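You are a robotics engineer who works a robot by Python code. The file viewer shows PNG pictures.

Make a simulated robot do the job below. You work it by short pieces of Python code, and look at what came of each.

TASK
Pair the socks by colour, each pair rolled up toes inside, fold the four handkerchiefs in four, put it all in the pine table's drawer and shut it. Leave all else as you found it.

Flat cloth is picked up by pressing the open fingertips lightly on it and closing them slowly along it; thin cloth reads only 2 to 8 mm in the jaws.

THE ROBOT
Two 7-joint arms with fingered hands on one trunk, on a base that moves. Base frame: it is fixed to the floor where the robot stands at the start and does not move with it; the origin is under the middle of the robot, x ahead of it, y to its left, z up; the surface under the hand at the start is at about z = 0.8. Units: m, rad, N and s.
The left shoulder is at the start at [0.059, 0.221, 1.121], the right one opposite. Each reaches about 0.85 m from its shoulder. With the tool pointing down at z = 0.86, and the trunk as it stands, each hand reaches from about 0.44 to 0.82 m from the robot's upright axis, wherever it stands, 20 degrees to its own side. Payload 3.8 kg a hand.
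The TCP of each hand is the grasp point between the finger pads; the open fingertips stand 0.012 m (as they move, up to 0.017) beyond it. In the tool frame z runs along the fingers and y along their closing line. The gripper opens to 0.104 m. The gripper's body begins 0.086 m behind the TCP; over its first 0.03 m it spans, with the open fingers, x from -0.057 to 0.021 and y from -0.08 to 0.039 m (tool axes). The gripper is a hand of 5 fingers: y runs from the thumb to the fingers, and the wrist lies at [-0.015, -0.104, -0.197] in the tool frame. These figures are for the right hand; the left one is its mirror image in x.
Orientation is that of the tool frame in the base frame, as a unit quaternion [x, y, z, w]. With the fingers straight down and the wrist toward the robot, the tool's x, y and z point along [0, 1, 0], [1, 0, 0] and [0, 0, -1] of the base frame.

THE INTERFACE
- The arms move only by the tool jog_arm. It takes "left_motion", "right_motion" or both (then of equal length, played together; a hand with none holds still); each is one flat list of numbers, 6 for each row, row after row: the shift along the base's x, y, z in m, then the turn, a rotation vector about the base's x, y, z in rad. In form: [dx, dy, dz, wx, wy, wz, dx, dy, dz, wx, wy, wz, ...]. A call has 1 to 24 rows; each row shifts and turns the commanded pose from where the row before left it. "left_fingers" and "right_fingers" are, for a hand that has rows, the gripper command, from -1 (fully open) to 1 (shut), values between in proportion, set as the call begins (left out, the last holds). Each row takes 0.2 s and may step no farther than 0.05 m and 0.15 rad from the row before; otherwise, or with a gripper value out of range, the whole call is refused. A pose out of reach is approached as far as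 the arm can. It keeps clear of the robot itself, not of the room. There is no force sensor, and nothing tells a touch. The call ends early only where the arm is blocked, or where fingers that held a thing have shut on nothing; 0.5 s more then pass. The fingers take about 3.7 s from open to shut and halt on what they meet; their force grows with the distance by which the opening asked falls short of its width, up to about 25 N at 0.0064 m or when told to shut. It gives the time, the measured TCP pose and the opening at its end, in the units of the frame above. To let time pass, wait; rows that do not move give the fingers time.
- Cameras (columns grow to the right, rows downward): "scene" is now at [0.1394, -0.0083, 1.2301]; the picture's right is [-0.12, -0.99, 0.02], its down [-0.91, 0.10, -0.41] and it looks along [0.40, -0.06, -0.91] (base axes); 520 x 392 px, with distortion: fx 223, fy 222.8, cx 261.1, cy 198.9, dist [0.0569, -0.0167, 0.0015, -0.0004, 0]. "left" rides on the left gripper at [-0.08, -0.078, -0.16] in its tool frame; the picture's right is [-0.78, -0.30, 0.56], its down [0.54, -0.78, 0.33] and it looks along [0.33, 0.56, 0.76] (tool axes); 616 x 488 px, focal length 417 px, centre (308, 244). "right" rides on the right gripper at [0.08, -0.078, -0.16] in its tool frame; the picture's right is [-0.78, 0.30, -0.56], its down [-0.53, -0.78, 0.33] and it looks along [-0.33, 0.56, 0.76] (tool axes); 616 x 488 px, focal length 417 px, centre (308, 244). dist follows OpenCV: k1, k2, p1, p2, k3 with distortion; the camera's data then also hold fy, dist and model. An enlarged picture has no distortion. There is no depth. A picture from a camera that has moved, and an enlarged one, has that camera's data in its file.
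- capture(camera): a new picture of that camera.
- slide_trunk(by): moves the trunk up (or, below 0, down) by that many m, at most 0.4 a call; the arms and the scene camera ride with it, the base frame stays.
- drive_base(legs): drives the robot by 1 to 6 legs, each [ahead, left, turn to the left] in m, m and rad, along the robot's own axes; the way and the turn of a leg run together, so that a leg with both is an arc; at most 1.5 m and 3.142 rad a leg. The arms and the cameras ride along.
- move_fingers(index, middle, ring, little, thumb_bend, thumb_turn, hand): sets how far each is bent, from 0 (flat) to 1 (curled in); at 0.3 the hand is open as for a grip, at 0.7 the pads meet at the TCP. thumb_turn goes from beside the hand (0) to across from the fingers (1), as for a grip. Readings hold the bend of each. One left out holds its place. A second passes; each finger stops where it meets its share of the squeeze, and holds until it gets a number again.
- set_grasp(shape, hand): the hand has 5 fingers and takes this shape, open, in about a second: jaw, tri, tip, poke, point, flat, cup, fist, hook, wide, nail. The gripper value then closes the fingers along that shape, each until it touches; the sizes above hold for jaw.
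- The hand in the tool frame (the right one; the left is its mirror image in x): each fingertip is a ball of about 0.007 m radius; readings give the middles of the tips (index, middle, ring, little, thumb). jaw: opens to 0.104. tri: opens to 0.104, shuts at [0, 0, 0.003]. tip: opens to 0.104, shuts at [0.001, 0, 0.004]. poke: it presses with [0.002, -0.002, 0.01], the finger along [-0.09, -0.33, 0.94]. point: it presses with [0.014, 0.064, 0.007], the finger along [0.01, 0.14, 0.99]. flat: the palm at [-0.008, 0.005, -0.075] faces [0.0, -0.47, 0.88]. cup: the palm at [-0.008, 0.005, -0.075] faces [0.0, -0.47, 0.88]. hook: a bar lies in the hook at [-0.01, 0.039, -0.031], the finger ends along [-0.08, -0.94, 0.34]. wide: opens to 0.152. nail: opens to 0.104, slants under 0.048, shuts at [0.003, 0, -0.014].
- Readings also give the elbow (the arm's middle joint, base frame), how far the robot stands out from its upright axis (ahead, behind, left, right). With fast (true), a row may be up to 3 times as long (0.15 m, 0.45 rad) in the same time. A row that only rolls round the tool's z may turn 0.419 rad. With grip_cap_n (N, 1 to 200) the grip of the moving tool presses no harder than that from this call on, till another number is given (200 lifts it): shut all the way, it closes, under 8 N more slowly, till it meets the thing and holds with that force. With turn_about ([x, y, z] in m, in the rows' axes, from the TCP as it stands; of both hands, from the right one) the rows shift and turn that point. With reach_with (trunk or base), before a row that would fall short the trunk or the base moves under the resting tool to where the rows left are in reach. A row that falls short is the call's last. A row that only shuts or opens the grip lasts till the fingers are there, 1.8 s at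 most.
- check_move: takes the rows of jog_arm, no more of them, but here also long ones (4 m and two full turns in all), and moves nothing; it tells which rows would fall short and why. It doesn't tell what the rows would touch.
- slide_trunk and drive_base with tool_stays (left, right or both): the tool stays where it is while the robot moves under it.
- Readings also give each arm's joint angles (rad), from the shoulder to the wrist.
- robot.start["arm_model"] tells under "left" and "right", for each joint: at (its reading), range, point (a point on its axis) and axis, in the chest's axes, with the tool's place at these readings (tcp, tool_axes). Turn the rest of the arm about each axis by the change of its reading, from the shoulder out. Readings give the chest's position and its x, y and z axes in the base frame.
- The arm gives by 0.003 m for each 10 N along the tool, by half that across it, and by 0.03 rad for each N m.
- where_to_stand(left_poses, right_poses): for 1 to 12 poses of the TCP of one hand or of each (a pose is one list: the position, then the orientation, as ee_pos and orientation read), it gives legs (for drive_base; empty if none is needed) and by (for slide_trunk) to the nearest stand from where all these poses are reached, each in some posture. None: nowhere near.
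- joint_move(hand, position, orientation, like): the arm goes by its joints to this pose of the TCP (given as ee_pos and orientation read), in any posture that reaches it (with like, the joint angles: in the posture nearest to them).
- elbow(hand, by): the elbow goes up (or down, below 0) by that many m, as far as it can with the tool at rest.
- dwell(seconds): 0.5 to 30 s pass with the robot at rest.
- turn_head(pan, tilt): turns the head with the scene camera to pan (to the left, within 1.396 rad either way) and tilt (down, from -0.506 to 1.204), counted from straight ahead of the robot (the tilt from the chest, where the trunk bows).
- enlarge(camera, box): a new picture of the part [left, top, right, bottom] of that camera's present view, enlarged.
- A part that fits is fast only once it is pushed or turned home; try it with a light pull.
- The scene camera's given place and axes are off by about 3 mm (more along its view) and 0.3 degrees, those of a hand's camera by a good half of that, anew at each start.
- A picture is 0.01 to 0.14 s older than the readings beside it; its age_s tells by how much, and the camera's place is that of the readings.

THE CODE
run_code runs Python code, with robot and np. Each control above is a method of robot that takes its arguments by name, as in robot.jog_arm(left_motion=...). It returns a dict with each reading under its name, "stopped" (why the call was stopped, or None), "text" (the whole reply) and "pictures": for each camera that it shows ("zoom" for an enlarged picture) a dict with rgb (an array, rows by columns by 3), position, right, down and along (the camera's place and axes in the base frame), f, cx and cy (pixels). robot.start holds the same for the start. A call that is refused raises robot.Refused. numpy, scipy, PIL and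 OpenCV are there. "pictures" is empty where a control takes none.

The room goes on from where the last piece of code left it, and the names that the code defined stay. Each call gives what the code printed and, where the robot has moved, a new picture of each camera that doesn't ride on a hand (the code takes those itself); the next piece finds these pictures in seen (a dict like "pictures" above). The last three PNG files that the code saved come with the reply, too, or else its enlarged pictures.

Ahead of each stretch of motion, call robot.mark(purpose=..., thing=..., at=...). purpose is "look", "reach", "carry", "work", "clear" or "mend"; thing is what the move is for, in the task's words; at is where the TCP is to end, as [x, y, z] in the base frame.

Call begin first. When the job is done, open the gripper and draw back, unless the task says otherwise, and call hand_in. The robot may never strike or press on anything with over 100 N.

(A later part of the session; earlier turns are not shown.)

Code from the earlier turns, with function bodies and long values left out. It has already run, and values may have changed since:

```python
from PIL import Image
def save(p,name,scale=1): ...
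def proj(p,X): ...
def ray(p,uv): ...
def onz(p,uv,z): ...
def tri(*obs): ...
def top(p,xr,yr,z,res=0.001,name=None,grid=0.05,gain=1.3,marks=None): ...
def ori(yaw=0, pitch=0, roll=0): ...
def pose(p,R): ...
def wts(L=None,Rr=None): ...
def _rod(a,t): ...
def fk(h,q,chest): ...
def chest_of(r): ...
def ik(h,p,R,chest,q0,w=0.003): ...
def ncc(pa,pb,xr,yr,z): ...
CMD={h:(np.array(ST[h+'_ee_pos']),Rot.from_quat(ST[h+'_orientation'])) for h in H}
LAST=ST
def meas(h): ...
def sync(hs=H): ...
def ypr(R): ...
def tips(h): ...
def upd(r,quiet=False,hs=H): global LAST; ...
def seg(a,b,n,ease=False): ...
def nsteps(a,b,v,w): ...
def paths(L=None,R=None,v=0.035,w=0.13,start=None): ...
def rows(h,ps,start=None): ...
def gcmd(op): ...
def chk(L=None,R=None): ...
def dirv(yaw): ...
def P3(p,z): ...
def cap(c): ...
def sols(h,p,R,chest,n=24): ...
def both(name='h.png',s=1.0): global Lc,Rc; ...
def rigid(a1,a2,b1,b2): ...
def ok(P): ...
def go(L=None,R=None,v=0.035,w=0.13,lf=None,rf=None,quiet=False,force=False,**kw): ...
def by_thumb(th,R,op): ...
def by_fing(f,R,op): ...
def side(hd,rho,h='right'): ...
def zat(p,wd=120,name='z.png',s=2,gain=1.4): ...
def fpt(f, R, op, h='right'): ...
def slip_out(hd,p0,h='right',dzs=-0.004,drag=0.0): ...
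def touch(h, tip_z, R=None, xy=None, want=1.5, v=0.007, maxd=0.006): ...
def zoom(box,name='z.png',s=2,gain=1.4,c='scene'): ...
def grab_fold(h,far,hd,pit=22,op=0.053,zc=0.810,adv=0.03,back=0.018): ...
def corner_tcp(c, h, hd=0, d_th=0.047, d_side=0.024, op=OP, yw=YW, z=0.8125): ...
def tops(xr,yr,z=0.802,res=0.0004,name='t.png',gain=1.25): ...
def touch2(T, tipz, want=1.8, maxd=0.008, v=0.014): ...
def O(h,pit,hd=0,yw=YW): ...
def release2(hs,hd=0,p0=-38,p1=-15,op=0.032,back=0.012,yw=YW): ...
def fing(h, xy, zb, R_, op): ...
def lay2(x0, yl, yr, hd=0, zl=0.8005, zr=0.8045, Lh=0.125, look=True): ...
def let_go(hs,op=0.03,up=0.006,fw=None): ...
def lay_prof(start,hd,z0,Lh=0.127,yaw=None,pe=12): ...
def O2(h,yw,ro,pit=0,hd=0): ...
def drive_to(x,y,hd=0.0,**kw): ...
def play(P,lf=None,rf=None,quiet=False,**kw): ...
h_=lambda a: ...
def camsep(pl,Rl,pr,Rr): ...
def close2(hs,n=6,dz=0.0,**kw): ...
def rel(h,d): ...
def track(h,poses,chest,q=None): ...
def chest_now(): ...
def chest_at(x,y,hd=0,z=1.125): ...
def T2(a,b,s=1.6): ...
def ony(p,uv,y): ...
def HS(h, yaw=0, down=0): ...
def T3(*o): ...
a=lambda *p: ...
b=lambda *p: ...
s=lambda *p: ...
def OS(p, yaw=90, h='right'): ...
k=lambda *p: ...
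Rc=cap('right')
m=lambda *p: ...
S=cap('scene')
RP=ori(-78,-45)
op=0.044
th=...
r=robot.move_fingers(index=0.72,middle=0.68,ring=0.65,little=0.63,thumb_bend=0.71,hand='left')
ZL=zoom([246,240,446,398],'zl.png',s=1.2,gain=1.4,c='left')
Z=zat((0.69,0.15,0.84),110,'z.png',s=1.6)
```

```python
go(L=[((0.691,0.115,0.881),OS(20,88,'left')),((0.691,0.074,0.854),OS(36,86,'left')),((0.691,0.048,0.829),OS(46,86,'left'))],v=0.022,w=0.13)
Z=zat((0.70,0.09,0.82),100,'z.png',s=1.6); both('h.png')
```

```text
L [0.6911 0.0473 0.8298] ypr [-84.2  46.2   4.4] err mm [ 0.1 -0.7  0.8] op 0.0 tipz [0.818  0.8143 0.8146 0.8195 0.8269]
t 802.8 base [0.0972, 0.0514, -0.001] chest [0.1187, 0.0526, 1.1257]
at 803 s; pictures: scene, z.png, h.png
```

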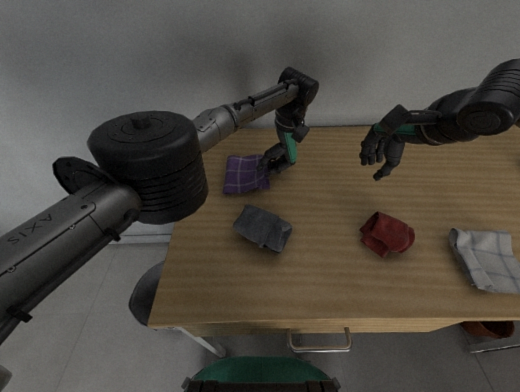

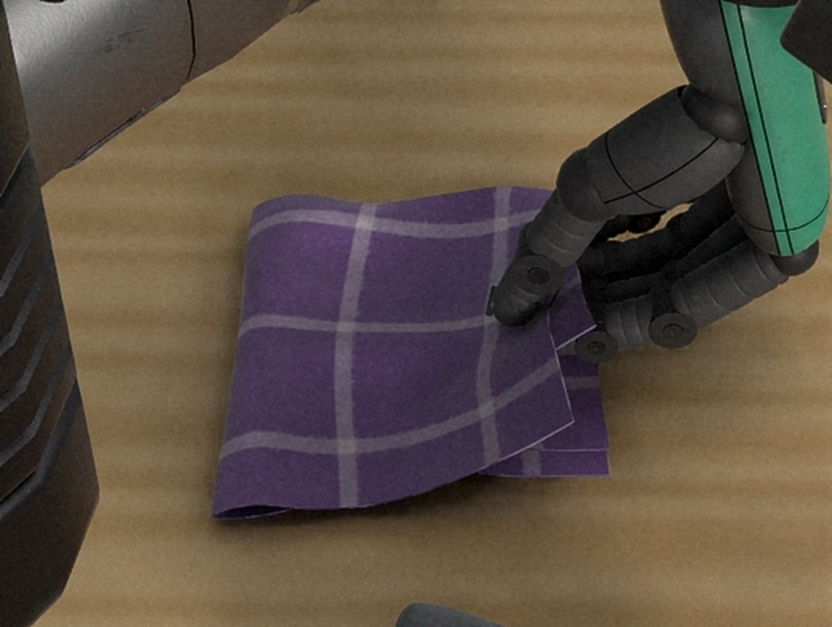

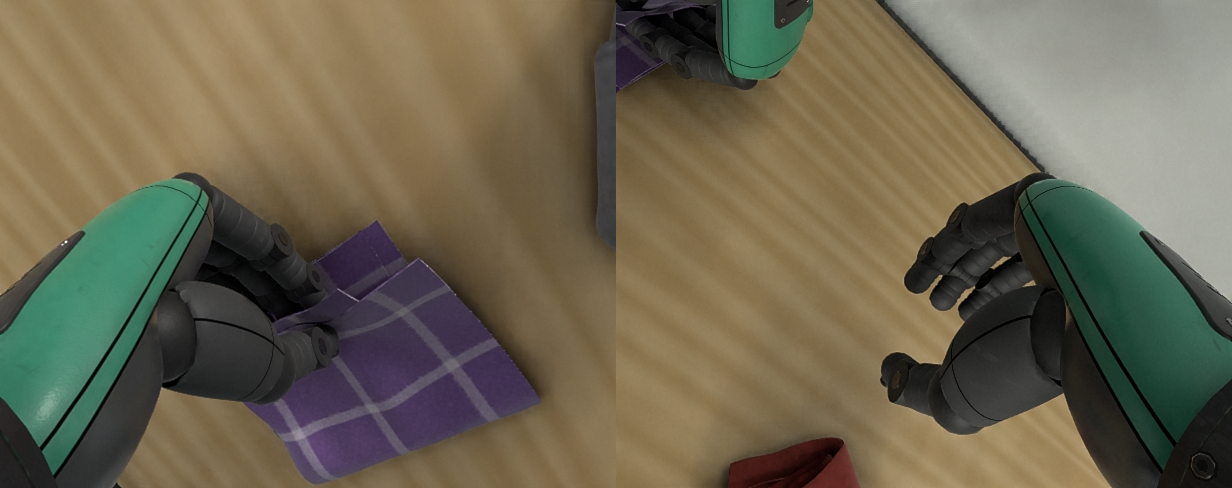

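```python
R40=CMD['left'][1]
go(L=[((0.691,0.037,0.829),R40)],v=0.008,quiet=True)
robot.mark(purpose='clear',thing='purple handkerchief',at=[0.68,0.01,0.89])
f0=tips('left')[:2].mean(0)
ps=[(fpt(f0+[0,-dy,dz],R_,o,'left'),R_) for dy,dz,o,R_ in [(0,0.001,0.001,R40),(0.002,0.001,0.006,R40),(0.007,0.001,0.012,R40),(0.014,0.002,0.017,R40),(0.024,0.004,0.022,OS(43,86,'left')),(0.034,0.012,0.026,OS(37,85,'left')),(0.04,0.03,0.026,OS(30,83,'left')),(0.042,0.05,0.026,OS(23,80,'left'))]]
assert ok({'left':ps})
play({'left':ps},lf=gcmd(0.026))
Z=zat((0.70,0.09,0.82),100,'z.png',s=1.6); both('h.png')
```

```text
CHECK: left hand would fall short: row 3 (row 3: joint 2 at its end (1 is at the shoulder); short by 0.004 m and 0.0 rad; another posture of the arm reaches the last pose; with reach_with the robot looks for a place from which the rows are in reach)
Traceback (most recent call last):
  File "code292", line 6, in <module>
    assert ok({'left':ps})
           ~~^^^^^^^^^^^^^
AssertionError
at 805 s; pictures: scene
```

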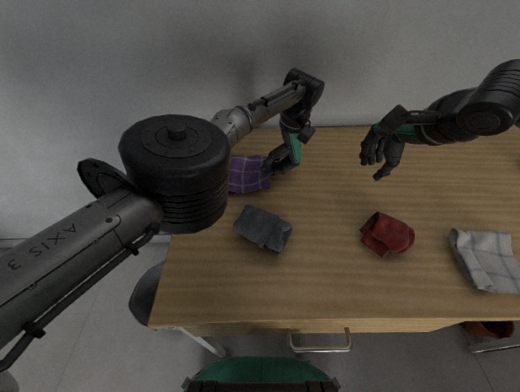

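```python
ps=[(fpt(f0+[0,-dy,dz],OS(p_,yw_,'left'),o,'left'),OS(p_,yw_,'left')) for dy,dz,o,p_,yw_ in [(0,0.001,0.001,44,86),(0.002,0.001,0.006,42,86),(0.007,0.001,0.012,39,85),(0.014,0.002,0.017,36,84),(0.024,0.004,0.022,33,83),(0.034,0.012,0.026,28,82),(0.04,0.03,0.026,23,80),(0.042,0.05,0.026,17,77)]]
assert ok({'left':ps})
play({'left':ps},lf=gcmd(0.026))
Z=zat((0.70,0.09,0.82),100,'z.png',s=1.6); both('h.png')
```

```text
L [0.6872 0.0071 0.882 ] ypr [-76.4  16.8   4.2] err mm [ 1.4 -1.   0.4] op 0.0255 tipz [0.8651 0.8657 0.8713 0.8829 0.8784]
t 807.1 base [0.0972, 0.0516, -0.001] chest [0.1193, 0.053, 1.1258]
at 807 s; pictures: scene, z.png, h.png
```

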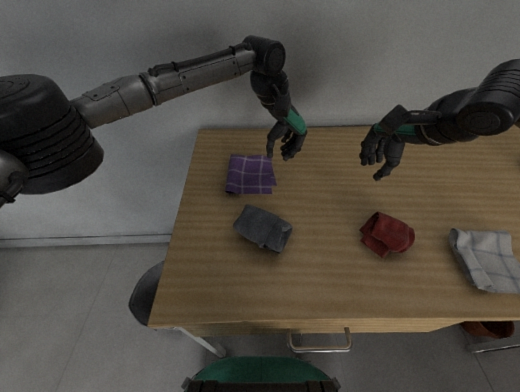

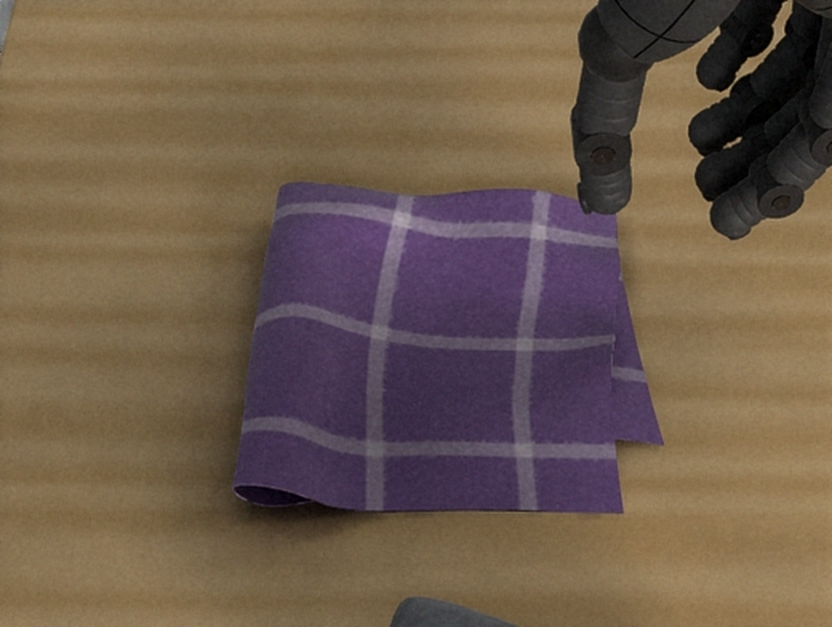

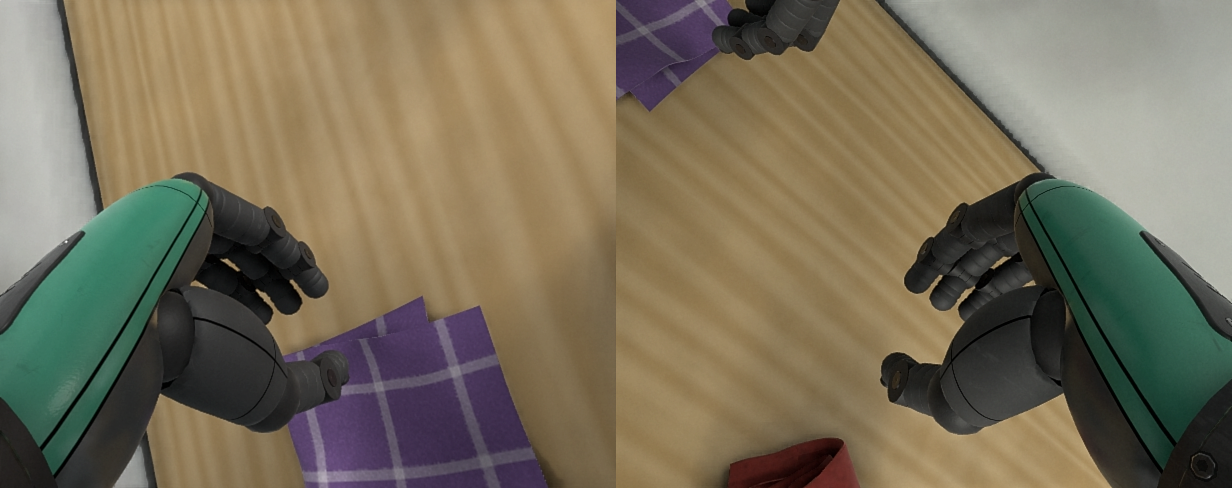

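```python
Zh=zat((0.31,-0.045,0.73),110,'zh.png',s=1.6,gain=1.6)
print('handle L',T3((S,(609/2,652/2)),(cap('scene'),(293,349))))
Z=zat((0.70,0.09,0.81),100,'z.png',s=1.6); top(Z,(0.58,0.82),(-0.03,0.21),0.808,0.0004,'t.png')
Image.fromarray(np.clip(S['rgb'][285:345,285:385]*1.6,0,255).astype('uint8')).resize((1000,600),Image.BICUBIC).save('s.png')
```

```text
handle L (array([ 0.3139, -0.0139,  0.6617]), array([0.0023, 0.0023]))
at 807 s; pictures: z.png, t.png, s.png
```

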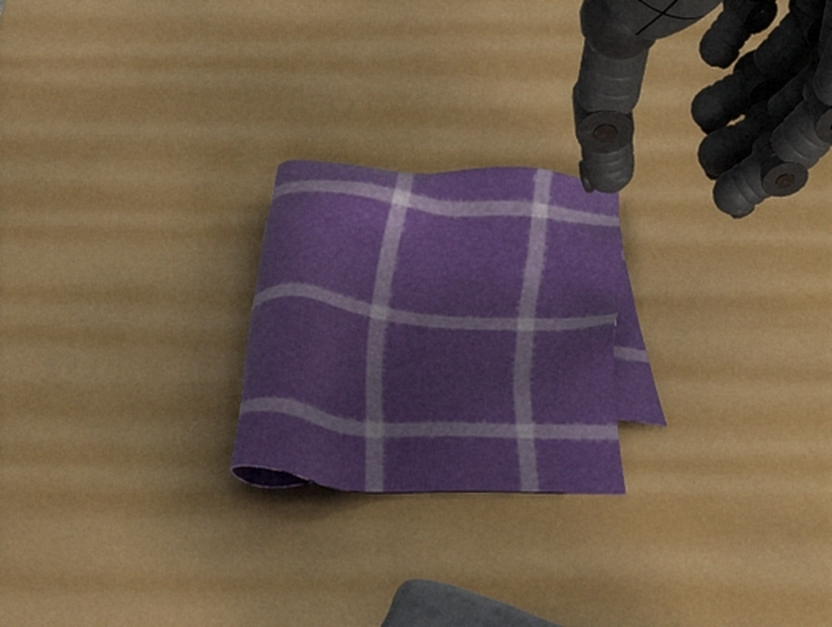

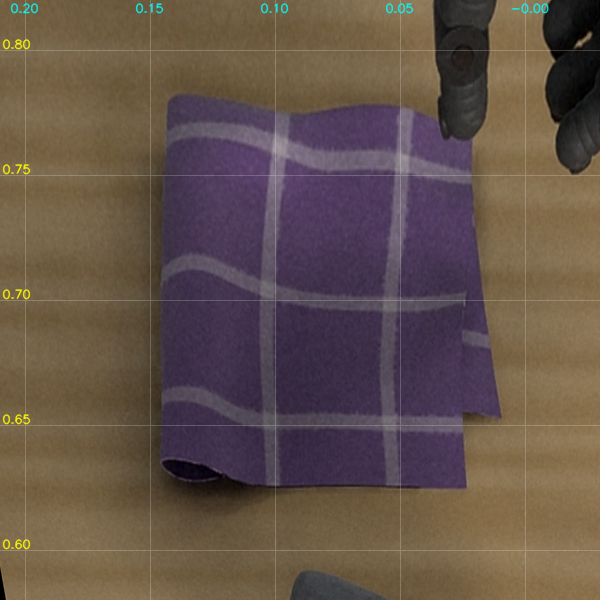

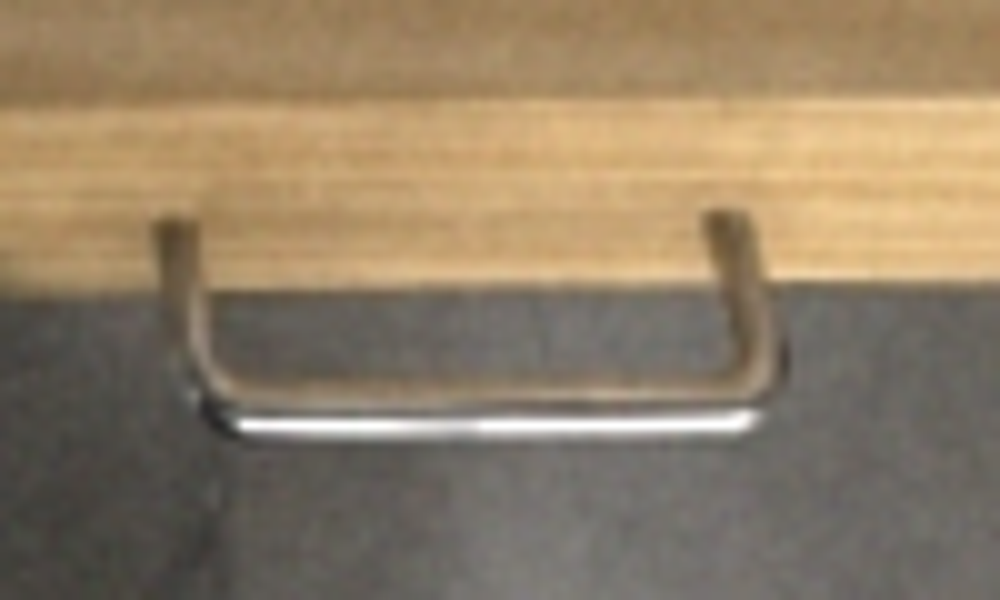

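```python
RR=ori(88,6)
robot.mark(purpose='reach',thing='purple handkerchief',at=[0.697,0.139,0.812])
Lp=[((0.64,0.15,0.92),ori(-45,0)),((0.56,0.29,0.93),ori(-10,-20)),((0.54,0.31,0.92),ori(-5,-30))]
Rp=[((0.62,-0.13,0.915),ori(35,0)),((0.68,0.04,0.885),ori(72,4)),((0.697,0.137,0.852),RR)]
for l,r in zip(Lp,Rp): print(round(np.linalg.norm(np.array(l[0])-r[0]),3),round(camsep(l[0],l[1],r[0],r[1]),3))
go(L=Lp,R=Rp,v=0.042,w=0.145,rf=gcmd(0.031))
Rc=cap('right'); top(Rc,(0.58,0.82),(-0.03,0.21),0.81,0.0004,'t.png',marks=[t[:2] for t in tips('right')]); Image.fromarray(np.clip(Rc['rgb']*1.4,0,255).astype('uint8')).save('r.png')
```

```text
0.281 0.258
0.281 0.284
0.243 0.282
CHECK: left hand would fall short: row 11, 12, 13 (row 11: joint 4 at its end (1 is at the shoulder); short by 0.01 m and 0.07 rad; the last pose is in reach with the trunk moved by 0.05 m; with reach_with the robot looks for a place from which the rows are in reach)
Traceback (most recent call last):
  File "code295", line 6, in <module>
    go(L=Lp,R=Rp,v=0.042,w=0.145,rf=gcmd(0.031))
    ~~^^^^^^^^^^^^^^^^^^^^^^^^^^^^^^^^^^^^^^^^^^
  File "code16", line 12, in go
    if not force and not ok(P): raise RuntimeError('out of reach')
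                                ^^^^^^^^^^^^^^^^^^^^^^^^^^^^^^^^^^
RuntimeError: out of reach
at 807 s; pictures: scene
```

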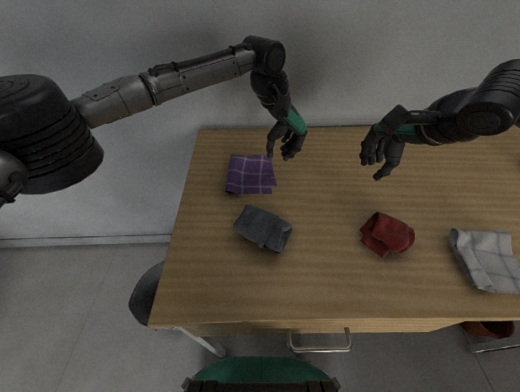

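```python
Lp=[((0.65,0.15,0.92),ori(-45,0)),((0.61,0.30,0.915),ori(-12,-15)),((0.60,0.34,0.89),ori(-5,-25))]
go(L=Lp,R=Rp,v=0.042,w=0.145,rf=gcmd(0.031))
Rc=cap('right'); top(Rc,(0.58,0.82),(-0.03,0.21),0.81,0.0004,'t.png',marks=[t[:2] for t in tips('right')]); Image.fromarray(np.clip(Rc['rgb']*1.4,0,255).astype('uint8')).save('r.png'); print(LAST['right_joint angles'])
```

```text
L [0.6003 0.3383 0.8911] ypr [ -5.  -24.7   0.3] err mm [ 0.3 -1.7  1.1] op 0.0255 tipz [0.889  0.8883 0.8929 0.9048 0.8728]
R [0.6978 0.1355 0.8515] ypr [87.9  6.   0.1] err mm [ 0.8 -1.5 -0.5] op 0.0313 tipz [0.8385 0.8386 0.8425 0.8543 0.844 ]
t 810.3 base [0.0972, 0.0515, -0.003] chest [0.1188, 0.0527, 1.1265]
[1.466, -0.012, -1.168, 0.759, 1.501, -1.278, -0.887]
at 810 s; pictures: scene, t.png, r.png
```

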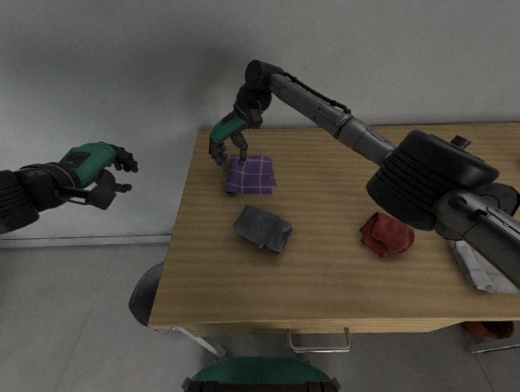

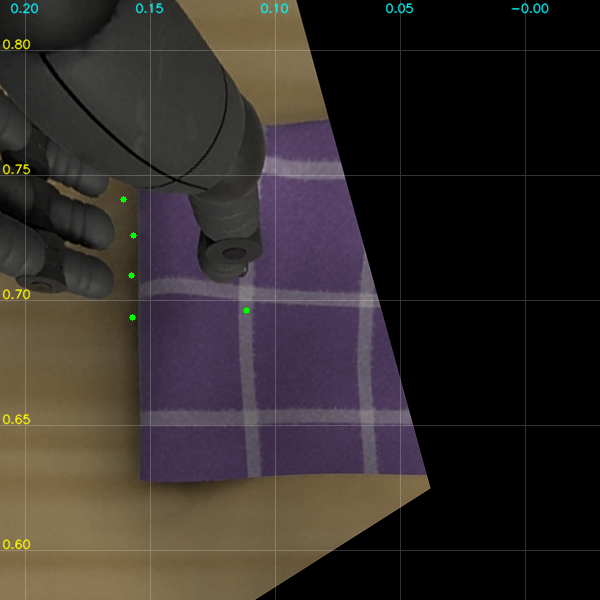

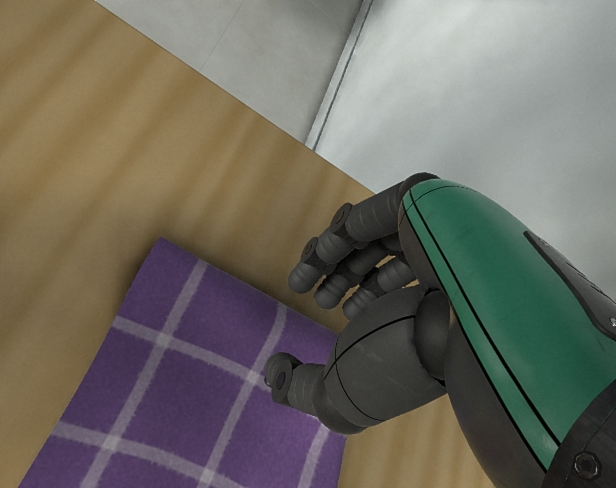

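```python
RR=ori(89,6)
touch2({'right':((0.697,0.145),RR)},{'right':0.8045},want=1.5)
zoom([150,220,400,418],'zr0.png',s=1.1,gain=1.6,c='right')
close2(['right'],7,quiet=True)
print(LAST['right_opening'],LAST['right_bend'])
robot.mark(purpose='carry',thing='purple handkerchief',at=[0.69,0.13,0.96])
go(R=[rel('right',[0,-0.003,0.028])],v=0.012)
zoom([120,200,400,422],'zr.png',s=1.2,gain=1.6,c='right'); Z=zat((0.70,0.11,0.82),90,'z.png',s=1.6)
```

```text
right give 1.7 cmd z 0.8155 tipz [0.8043 0.8039 0.8083 0.82   0.8096]
0.0 [0.7, 0.7, 0.72, 0.72, 0.69, 1.0]
R [0.6976 0.1418 0.8429] ypr [88.9  6.   0.2] err mm [ 0.6 -0.2 -0.6] op 0.0 tipz [0.8334 0.8289 0.8348 0.8478 0.834 ]
t 816.3 base [0.0972, 0.0516, -0.001] chest [0.119, 0.0536, 1.1263]
at 817 s; pictures: scene, zr0.png, zr.png, z.png
```

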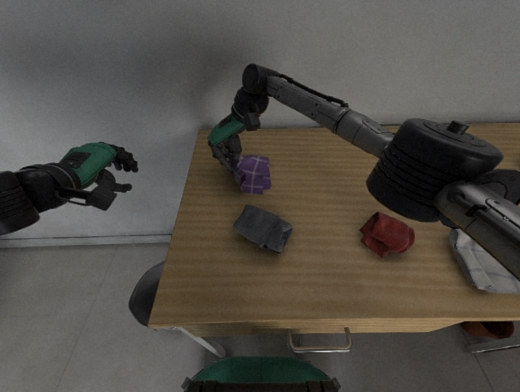

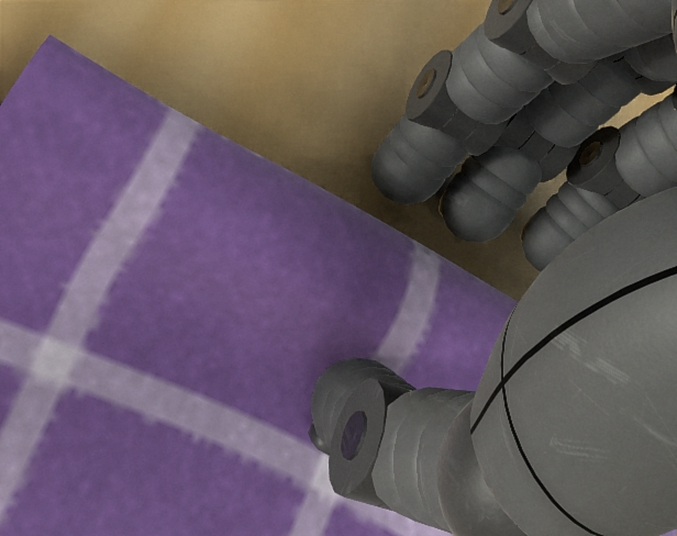

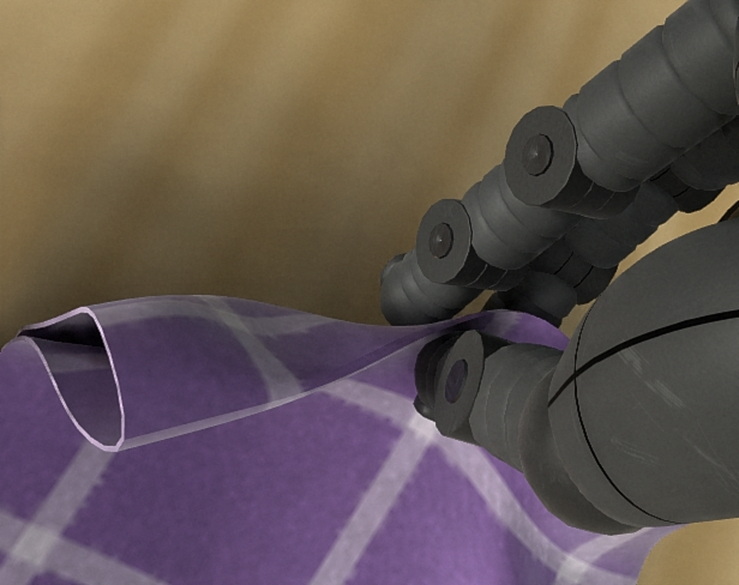

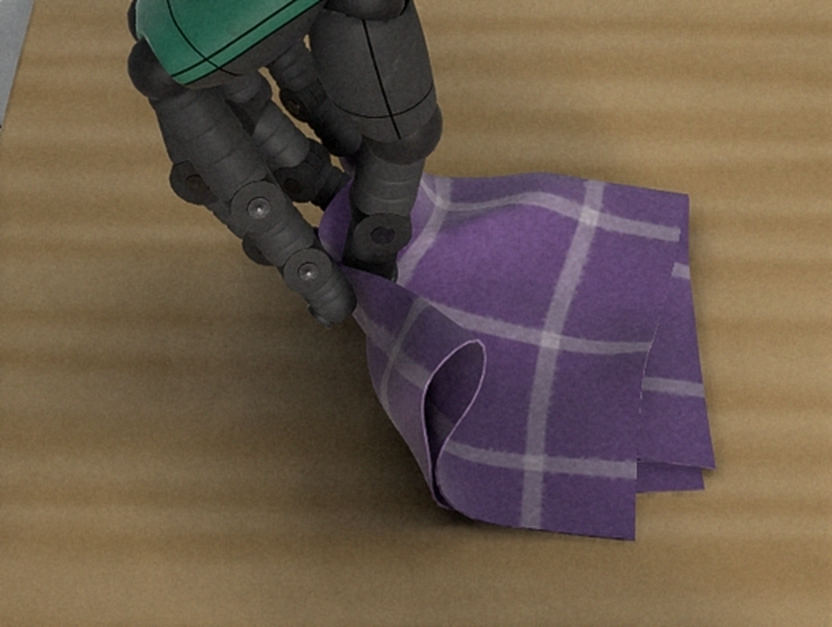

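```python
go(R=[((0.695,0.115,0.90),ori(86,3)),((0.69,0.075,0.955),ori(78,0)),((0.63,-0.08,0.975),ori(35,0)),((0.60,-0.20,0.97),ori(10,0))],v=0.028,w=0.11)
Z=zat((0.60,-0.2,0.91),120,'z.png',s=1.6); both('h.png'); print(LAST['right_bend'],np.round(LAST['right_fingertips'],4))
```

```text
R [ 0.6002 -0.2008  0.9689] ypr [10.   0.  -0.2] err mm [ 0.2 -0.8 -1.1] op 0.0 tipz [0.9594 0.9557 0.961  0.975  0.9594]
t 821.4 base [0.0972, 0.0516, -0.001] chest [0.1194, 0.0534, 1.125]
[0.71, 0.68, 0.72, 0.72, 0.7, 1.0] [[ 0.0111  0.0003  0.0025]
 [-0.0108  0.0064  0.0062]
 [-0.0285 -0.0002  0.001 ]
 [-0.0427  0.0013 -0.013 ]
 [-0.0018 -0.0078  0.0025]]
at 822 s; pictures: scene, z.png, h.png
```

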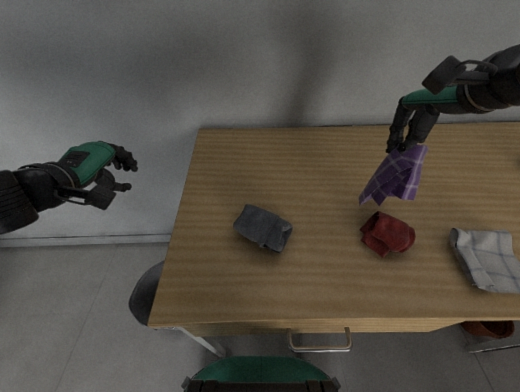

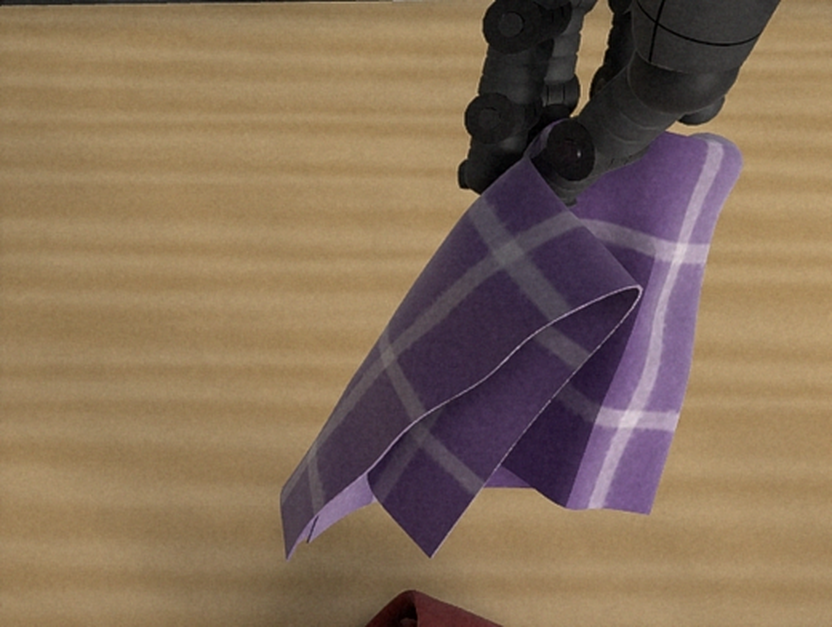

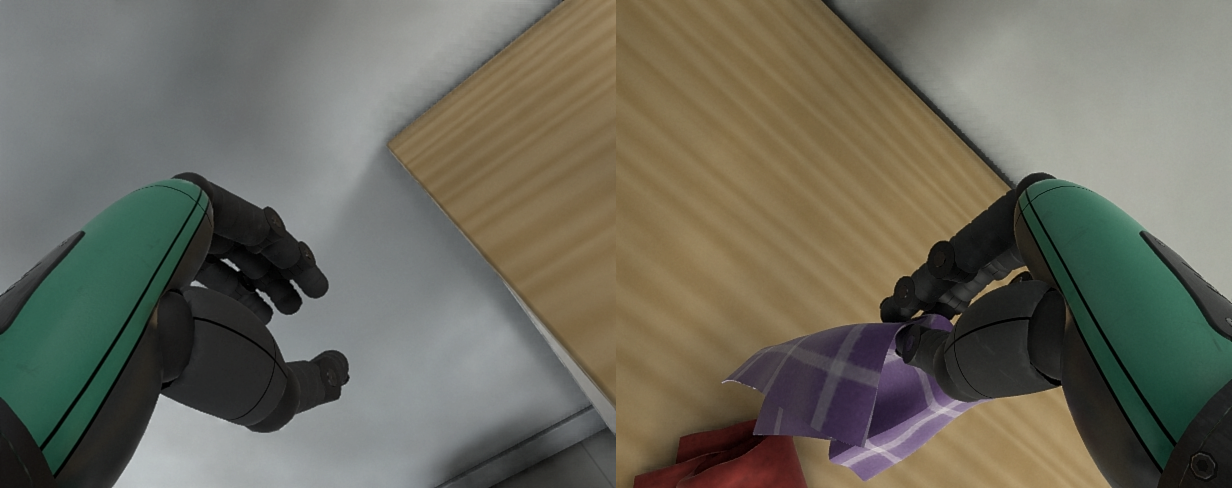

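```python
r=robot.move_fingers(index=0.67,ring=0.65,little=0.63,hand='right'); upd(r,True)
print(LAST['right_bend'],np.round(LAST['right_fingertips'],4))
Z=zat((0.60,-0.2,0.91),120,'z.png',s=1.4); Rc=cap('right'); zoom([60,250,400,488],'zr.png',s=1.2,gain=1.5,c='right')
Image.fromarray(np.clip(Zh['rgb']*1.6,0,255).astype('uint8')).resize((832,627),Image.LANCZOS).save('zh.png')
```

```text
[0.56, 0.72, 0.65, 0.64, 0.78, 1.0] [[ 0.0108  0.0198  0.0072]
 [-0.011   0.0019  0.0029]
 [-0.027   0.0141  0.0005]
 [-0.0441  0.0172 -0.013 ]
 [ 0.0052  0.0079 -0.0031]]
at 824 s; pictures: scene, z.png, zr.png, zh.png
```

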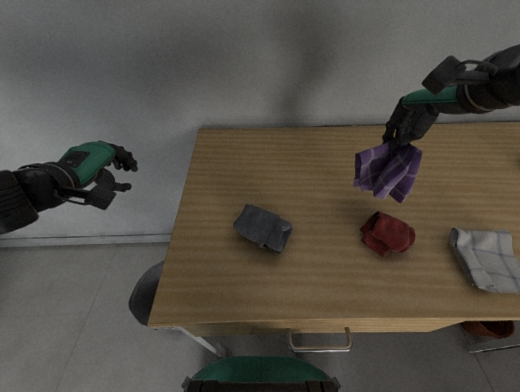

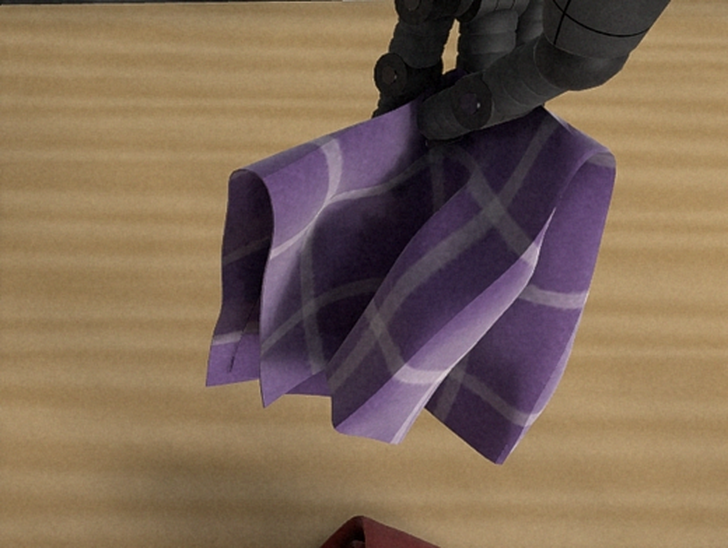

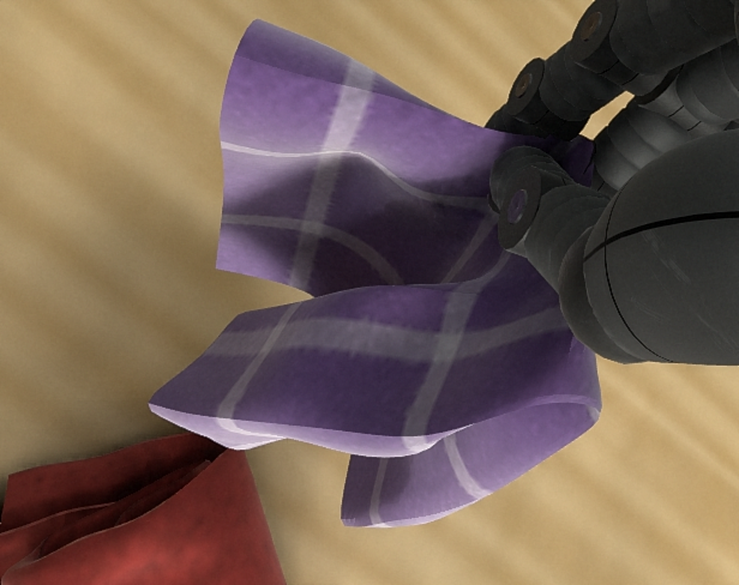

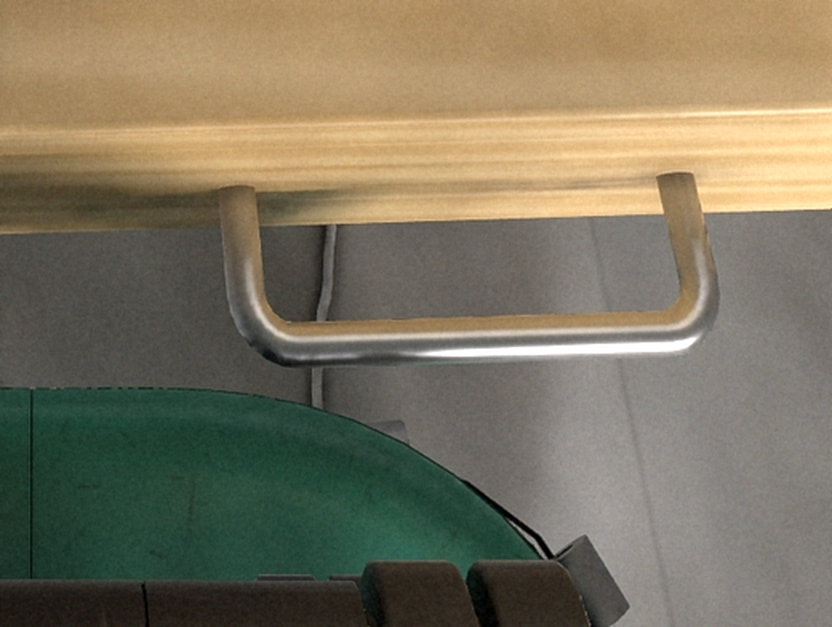

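```python
robot.mark(purpose='mend',thing='purple handkerchief',at=[0.665,-0.16,0.935])
go(R=[((0.665,-0.16,0.937),ori(10,0))],v=0.02,quiet=True)
r=robot.move_fingers(middle=0.62,ring=0.60,little=0.60,hand='right'); upd(r,True)
print(LAST['right_bend'],np.round(LAST['right_fingertips'],4))
Z=zat((0.665,-0.16,0.88),110,'z.png',s=1.4); Rc=cap('right'); zoom([60,200,420,488],'zr.png',s=1.2,gain=1.5,c='right')
```

```text
[0.55, 0.66, 0.6, 0.6, 0.77, 1.0] [[ 0.0066  0.0215  0.0073]
 [-0.0109  0.0133  0.0023]
 [-0.0273  0.0207  0.0004]
 [-0.0429  0.0218 -0.0134]
 [ 0.0042  0.0099 -0.004 ]]
at 827 s; pictures: scene, z.png, zr.png
```

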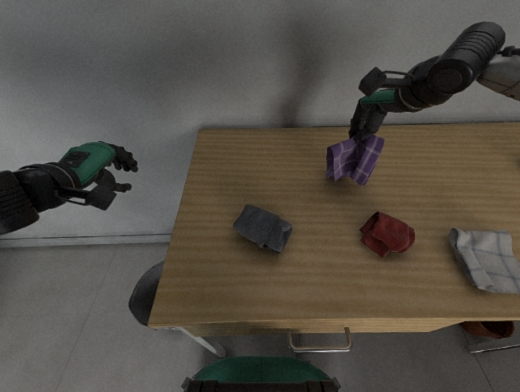

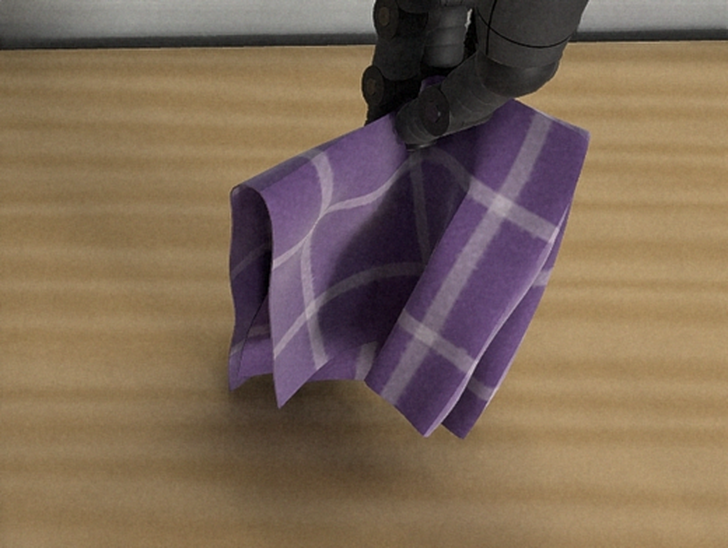

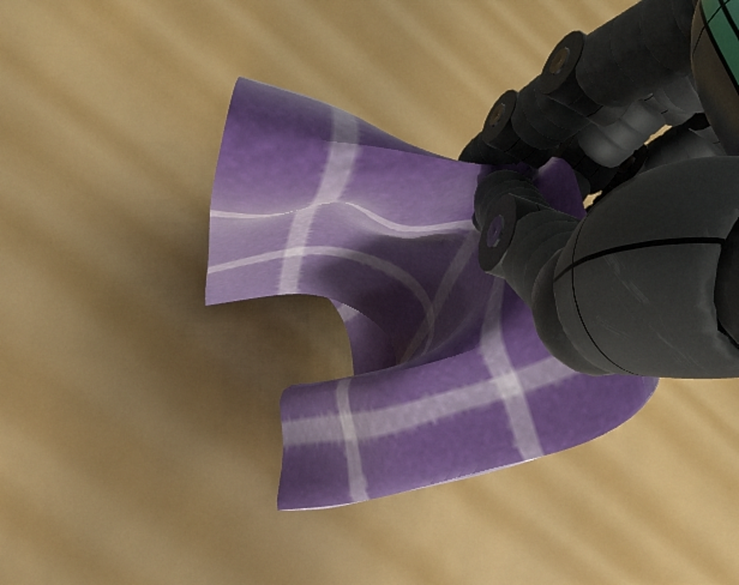

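```python
robot.mark(purpose='carry',thing='purple handkerchief',at=[0.64,-0.17,0.975])
go(R=[((0.645,-0.17,0.978),ori(10,-32))],v=0.02,w=0.12)
Z=zat((0.65,-0.17,0.92),110,'z.png',s=1.4); Rc=cap('right'); zoom([60,200,420,488],'zr.png',s=1.2,gain=1.5,c='right'); both('h.png')
```

```text
R [ 0.6458 -0.1704  0.9772] ypr [ 10.  -32.1   0.3] err mm [ 0.8 -0.4 -0.8] op 0.002 tipz [0.9755 0.9757 0.9808 0.993  0.9787]
t 829.0 base [0.0973, 0.0516, -0.001] chest [0.1191, 0.0534, 1.1254]
at 829 s; pictures: scene, z.png, zr.png, h.png
```

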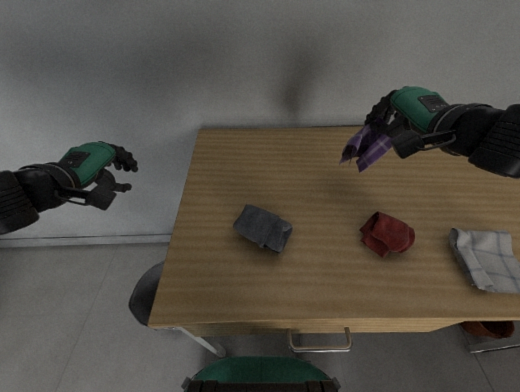

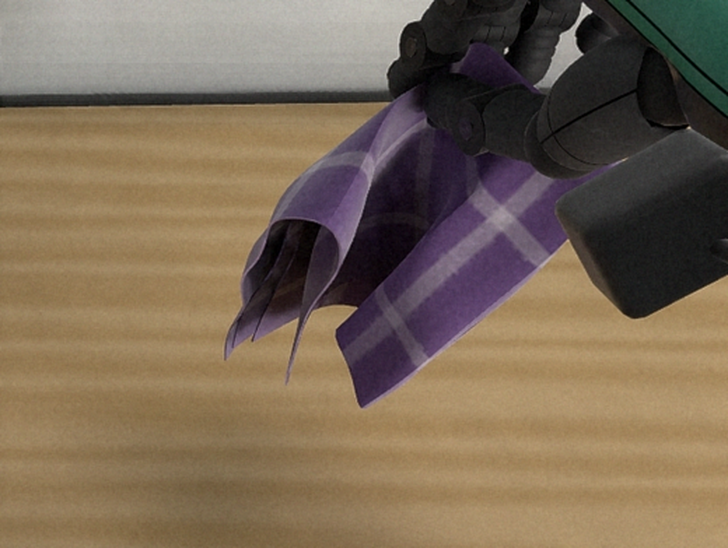

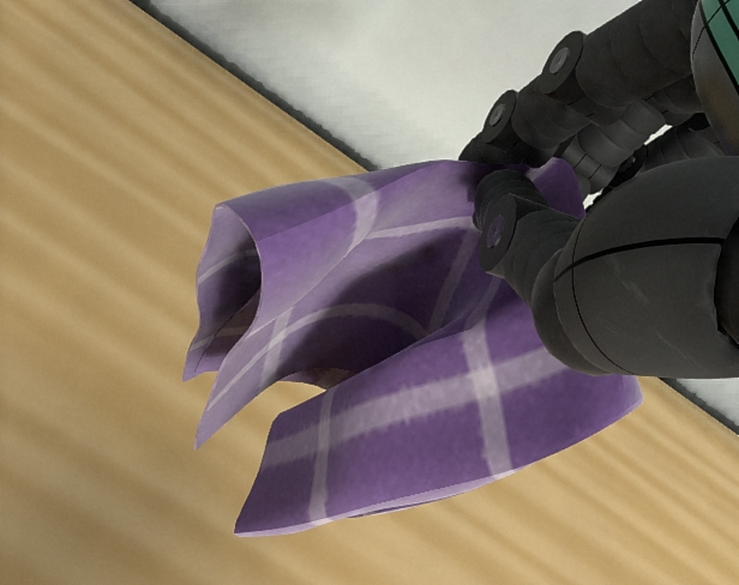

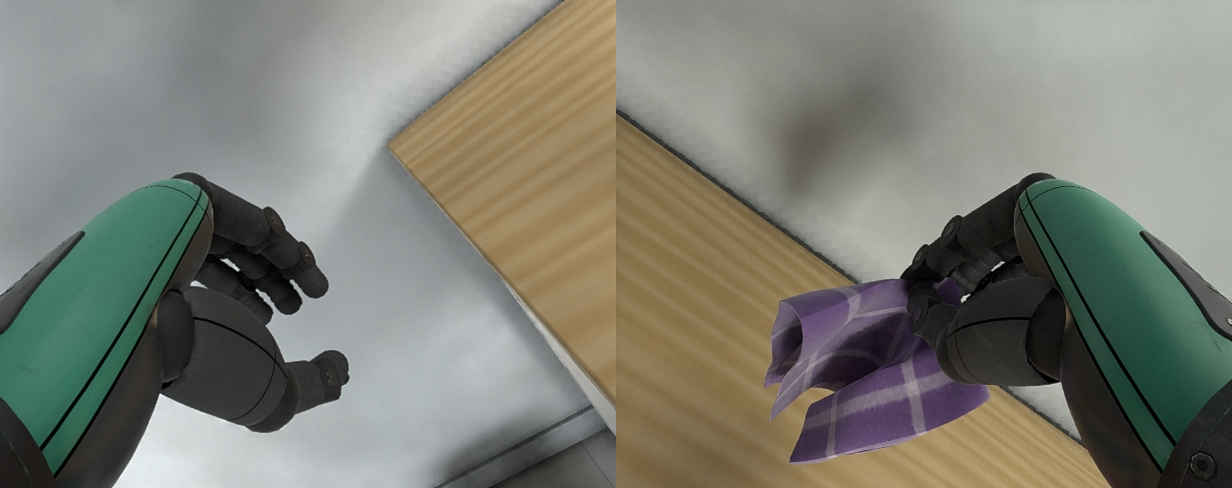

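```python
go(R=[((0.635,-0.17,0.972),ori(10,35))],v=0.02,w=0.14)
Z=zat((0.62,-0.17,0.92),110,'z.png',s=1.4); Rc=cap('right'); zoom([60,200,420,488],'zr.png',s=1.2,gain=1.5,c='right')
```

```text
R [ 0.6355 -0.1713  0.9708] ypr [10.1 34.9  0.1] err mm [ 0.5 -1.3 -1.2] op 0.002 tipz [0.9455 0.9494 0.9516 0.9623 0.9611]
t 831.6 base [0.0972, 0.0516, -0.001] chest [0.1188, 0.0536, 1.125]
at 832 s; pictures: scene, z.png, zr.png
```

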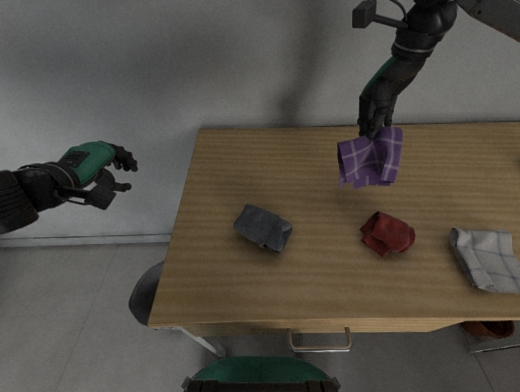

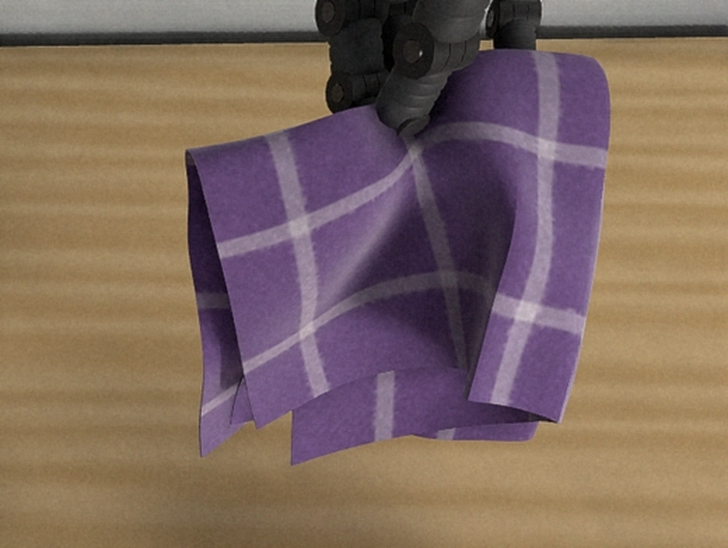

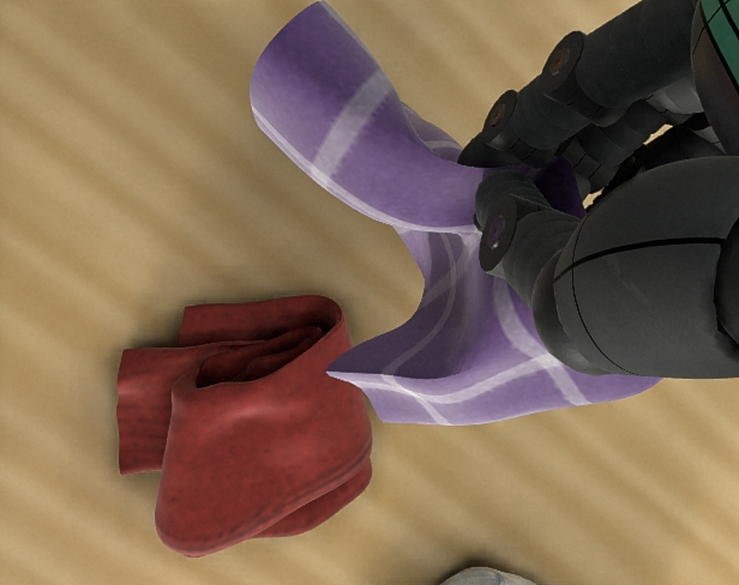

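```python
go(R=[((0.61,-0.20,1.005),ori(10,35))],v=0.03,quiet=True)
robot.mark(purpose='reach',thing='drawer handle',at=[0.30,-0.065,0.68])
drive_to(-0.22,-0.28,0)
r=robot.turn_head(pan=0.15,tilt=0.80); upd(r,True)
S2=cap('scene'); Image.fromarray(np.clip(S2['rgb']*1.3,0,255).astype('uint8')).resize((1040,784),Image.LANCZOS).save('s.png')
Zh2=zat((0.31,-0.06,0.68),110,'zh2.png',s=1.6,gain=1.6)
```

```text
L [0.2811 0.0092 0.8894] ypr [ -4.8 -25.1   0.1] err mm [0. 0. 0.] op 0.0255 tipz [0.8875 0.8867 0.8913 0.9031 0.871 ]
R [ 0.2928 -0.5302  1.0035] ypr [10.1 35.1  0.1] err mm [0. 0. 0.] op 0.002 tipz [0.9782 0.982  0.9842 0.9949 0.9938]
t 837.0 base [-0.2225, -0.2767, -0.005] chest [-0.1997, -0.2774, 1.1265]
at 838 s; pictures: scene, s.png, zh2.png
```

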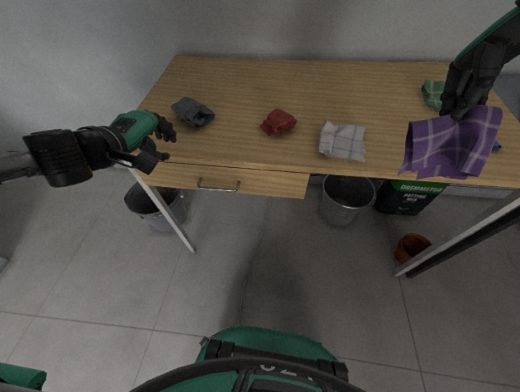

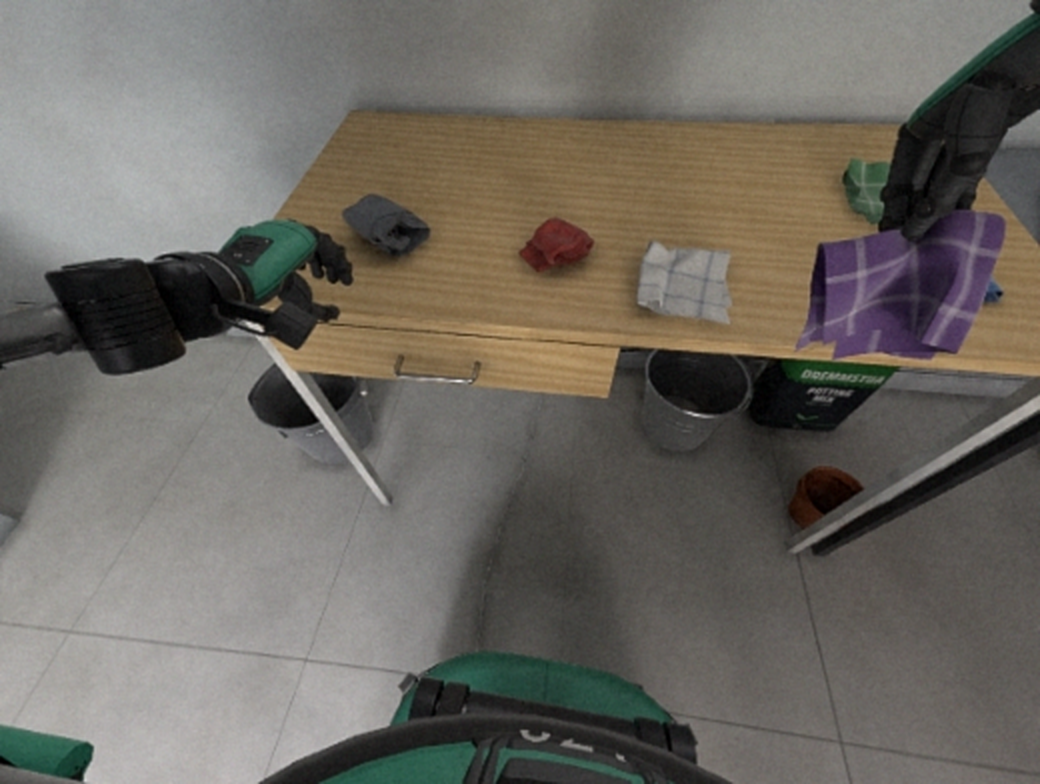

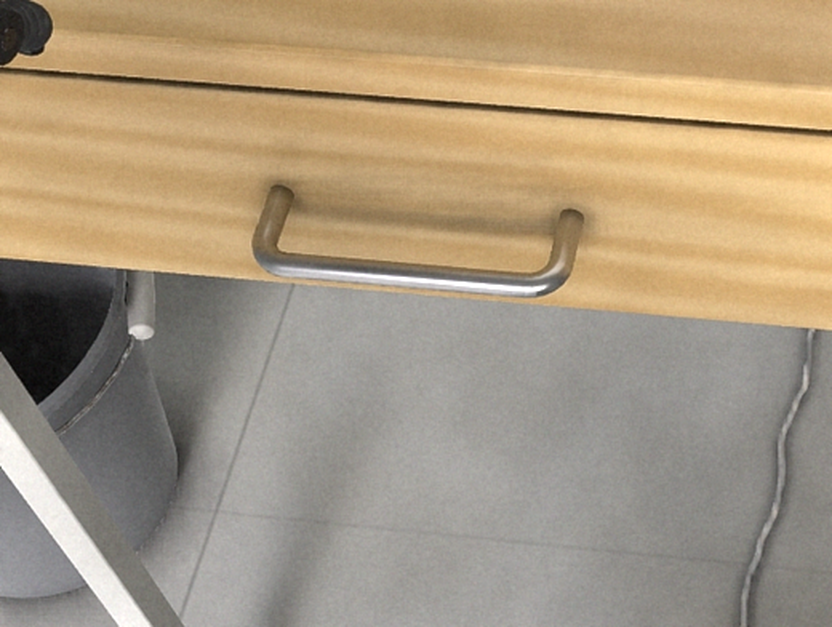

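```python
print('post L',T3((Zh,a(237,189)),(Zh2,a(282,192))),'post R',T3((Zh,a(676,176)),(Zh2,a(571,216))))
print('bend L',T3((Zh,a(257,330)),(Zh2,a(267,258))),'bend R',T3((Zh,a(694,320)),(Zh2,a(552,283))))
def onx(p,uv,x):
    d=ray(p,uv); return p['position']+d*(x-p['position'][0])/d[0]
print('front corners',np.round(onx(S2,b(609,399),0.343),3),np.round(onx(S2,b(619,346),0.343),3))
print('table front edge',np.round(onz(S2,b(400,318),0.802),3),np.round(onz(S2,b(1000,362),0.802),3))
```

```text
post L (array([ 0.3417, -0.0032,  0.7133]), array([0., 0.])) post R (array([ 0.3442, -0.123 ,  0.7137]), array([0.0003, 0.0003]))
bend L (array([ 0.3096, -0.0063,  0.7111]), array([0.0001, 0.0001])) bend R (array([ 0.3118, -0.1213,  0.711 ]), array([0.0004, 0.0004]))
front corners [ 0.343 -0.329  0.655] [ 0.343 -0.325  0.781]
table front edge [ 0.338 -0.025  0.802] [ 0.352 -0.761  0.802]
at 838 s; pictures: none, as the robot has not moved
```

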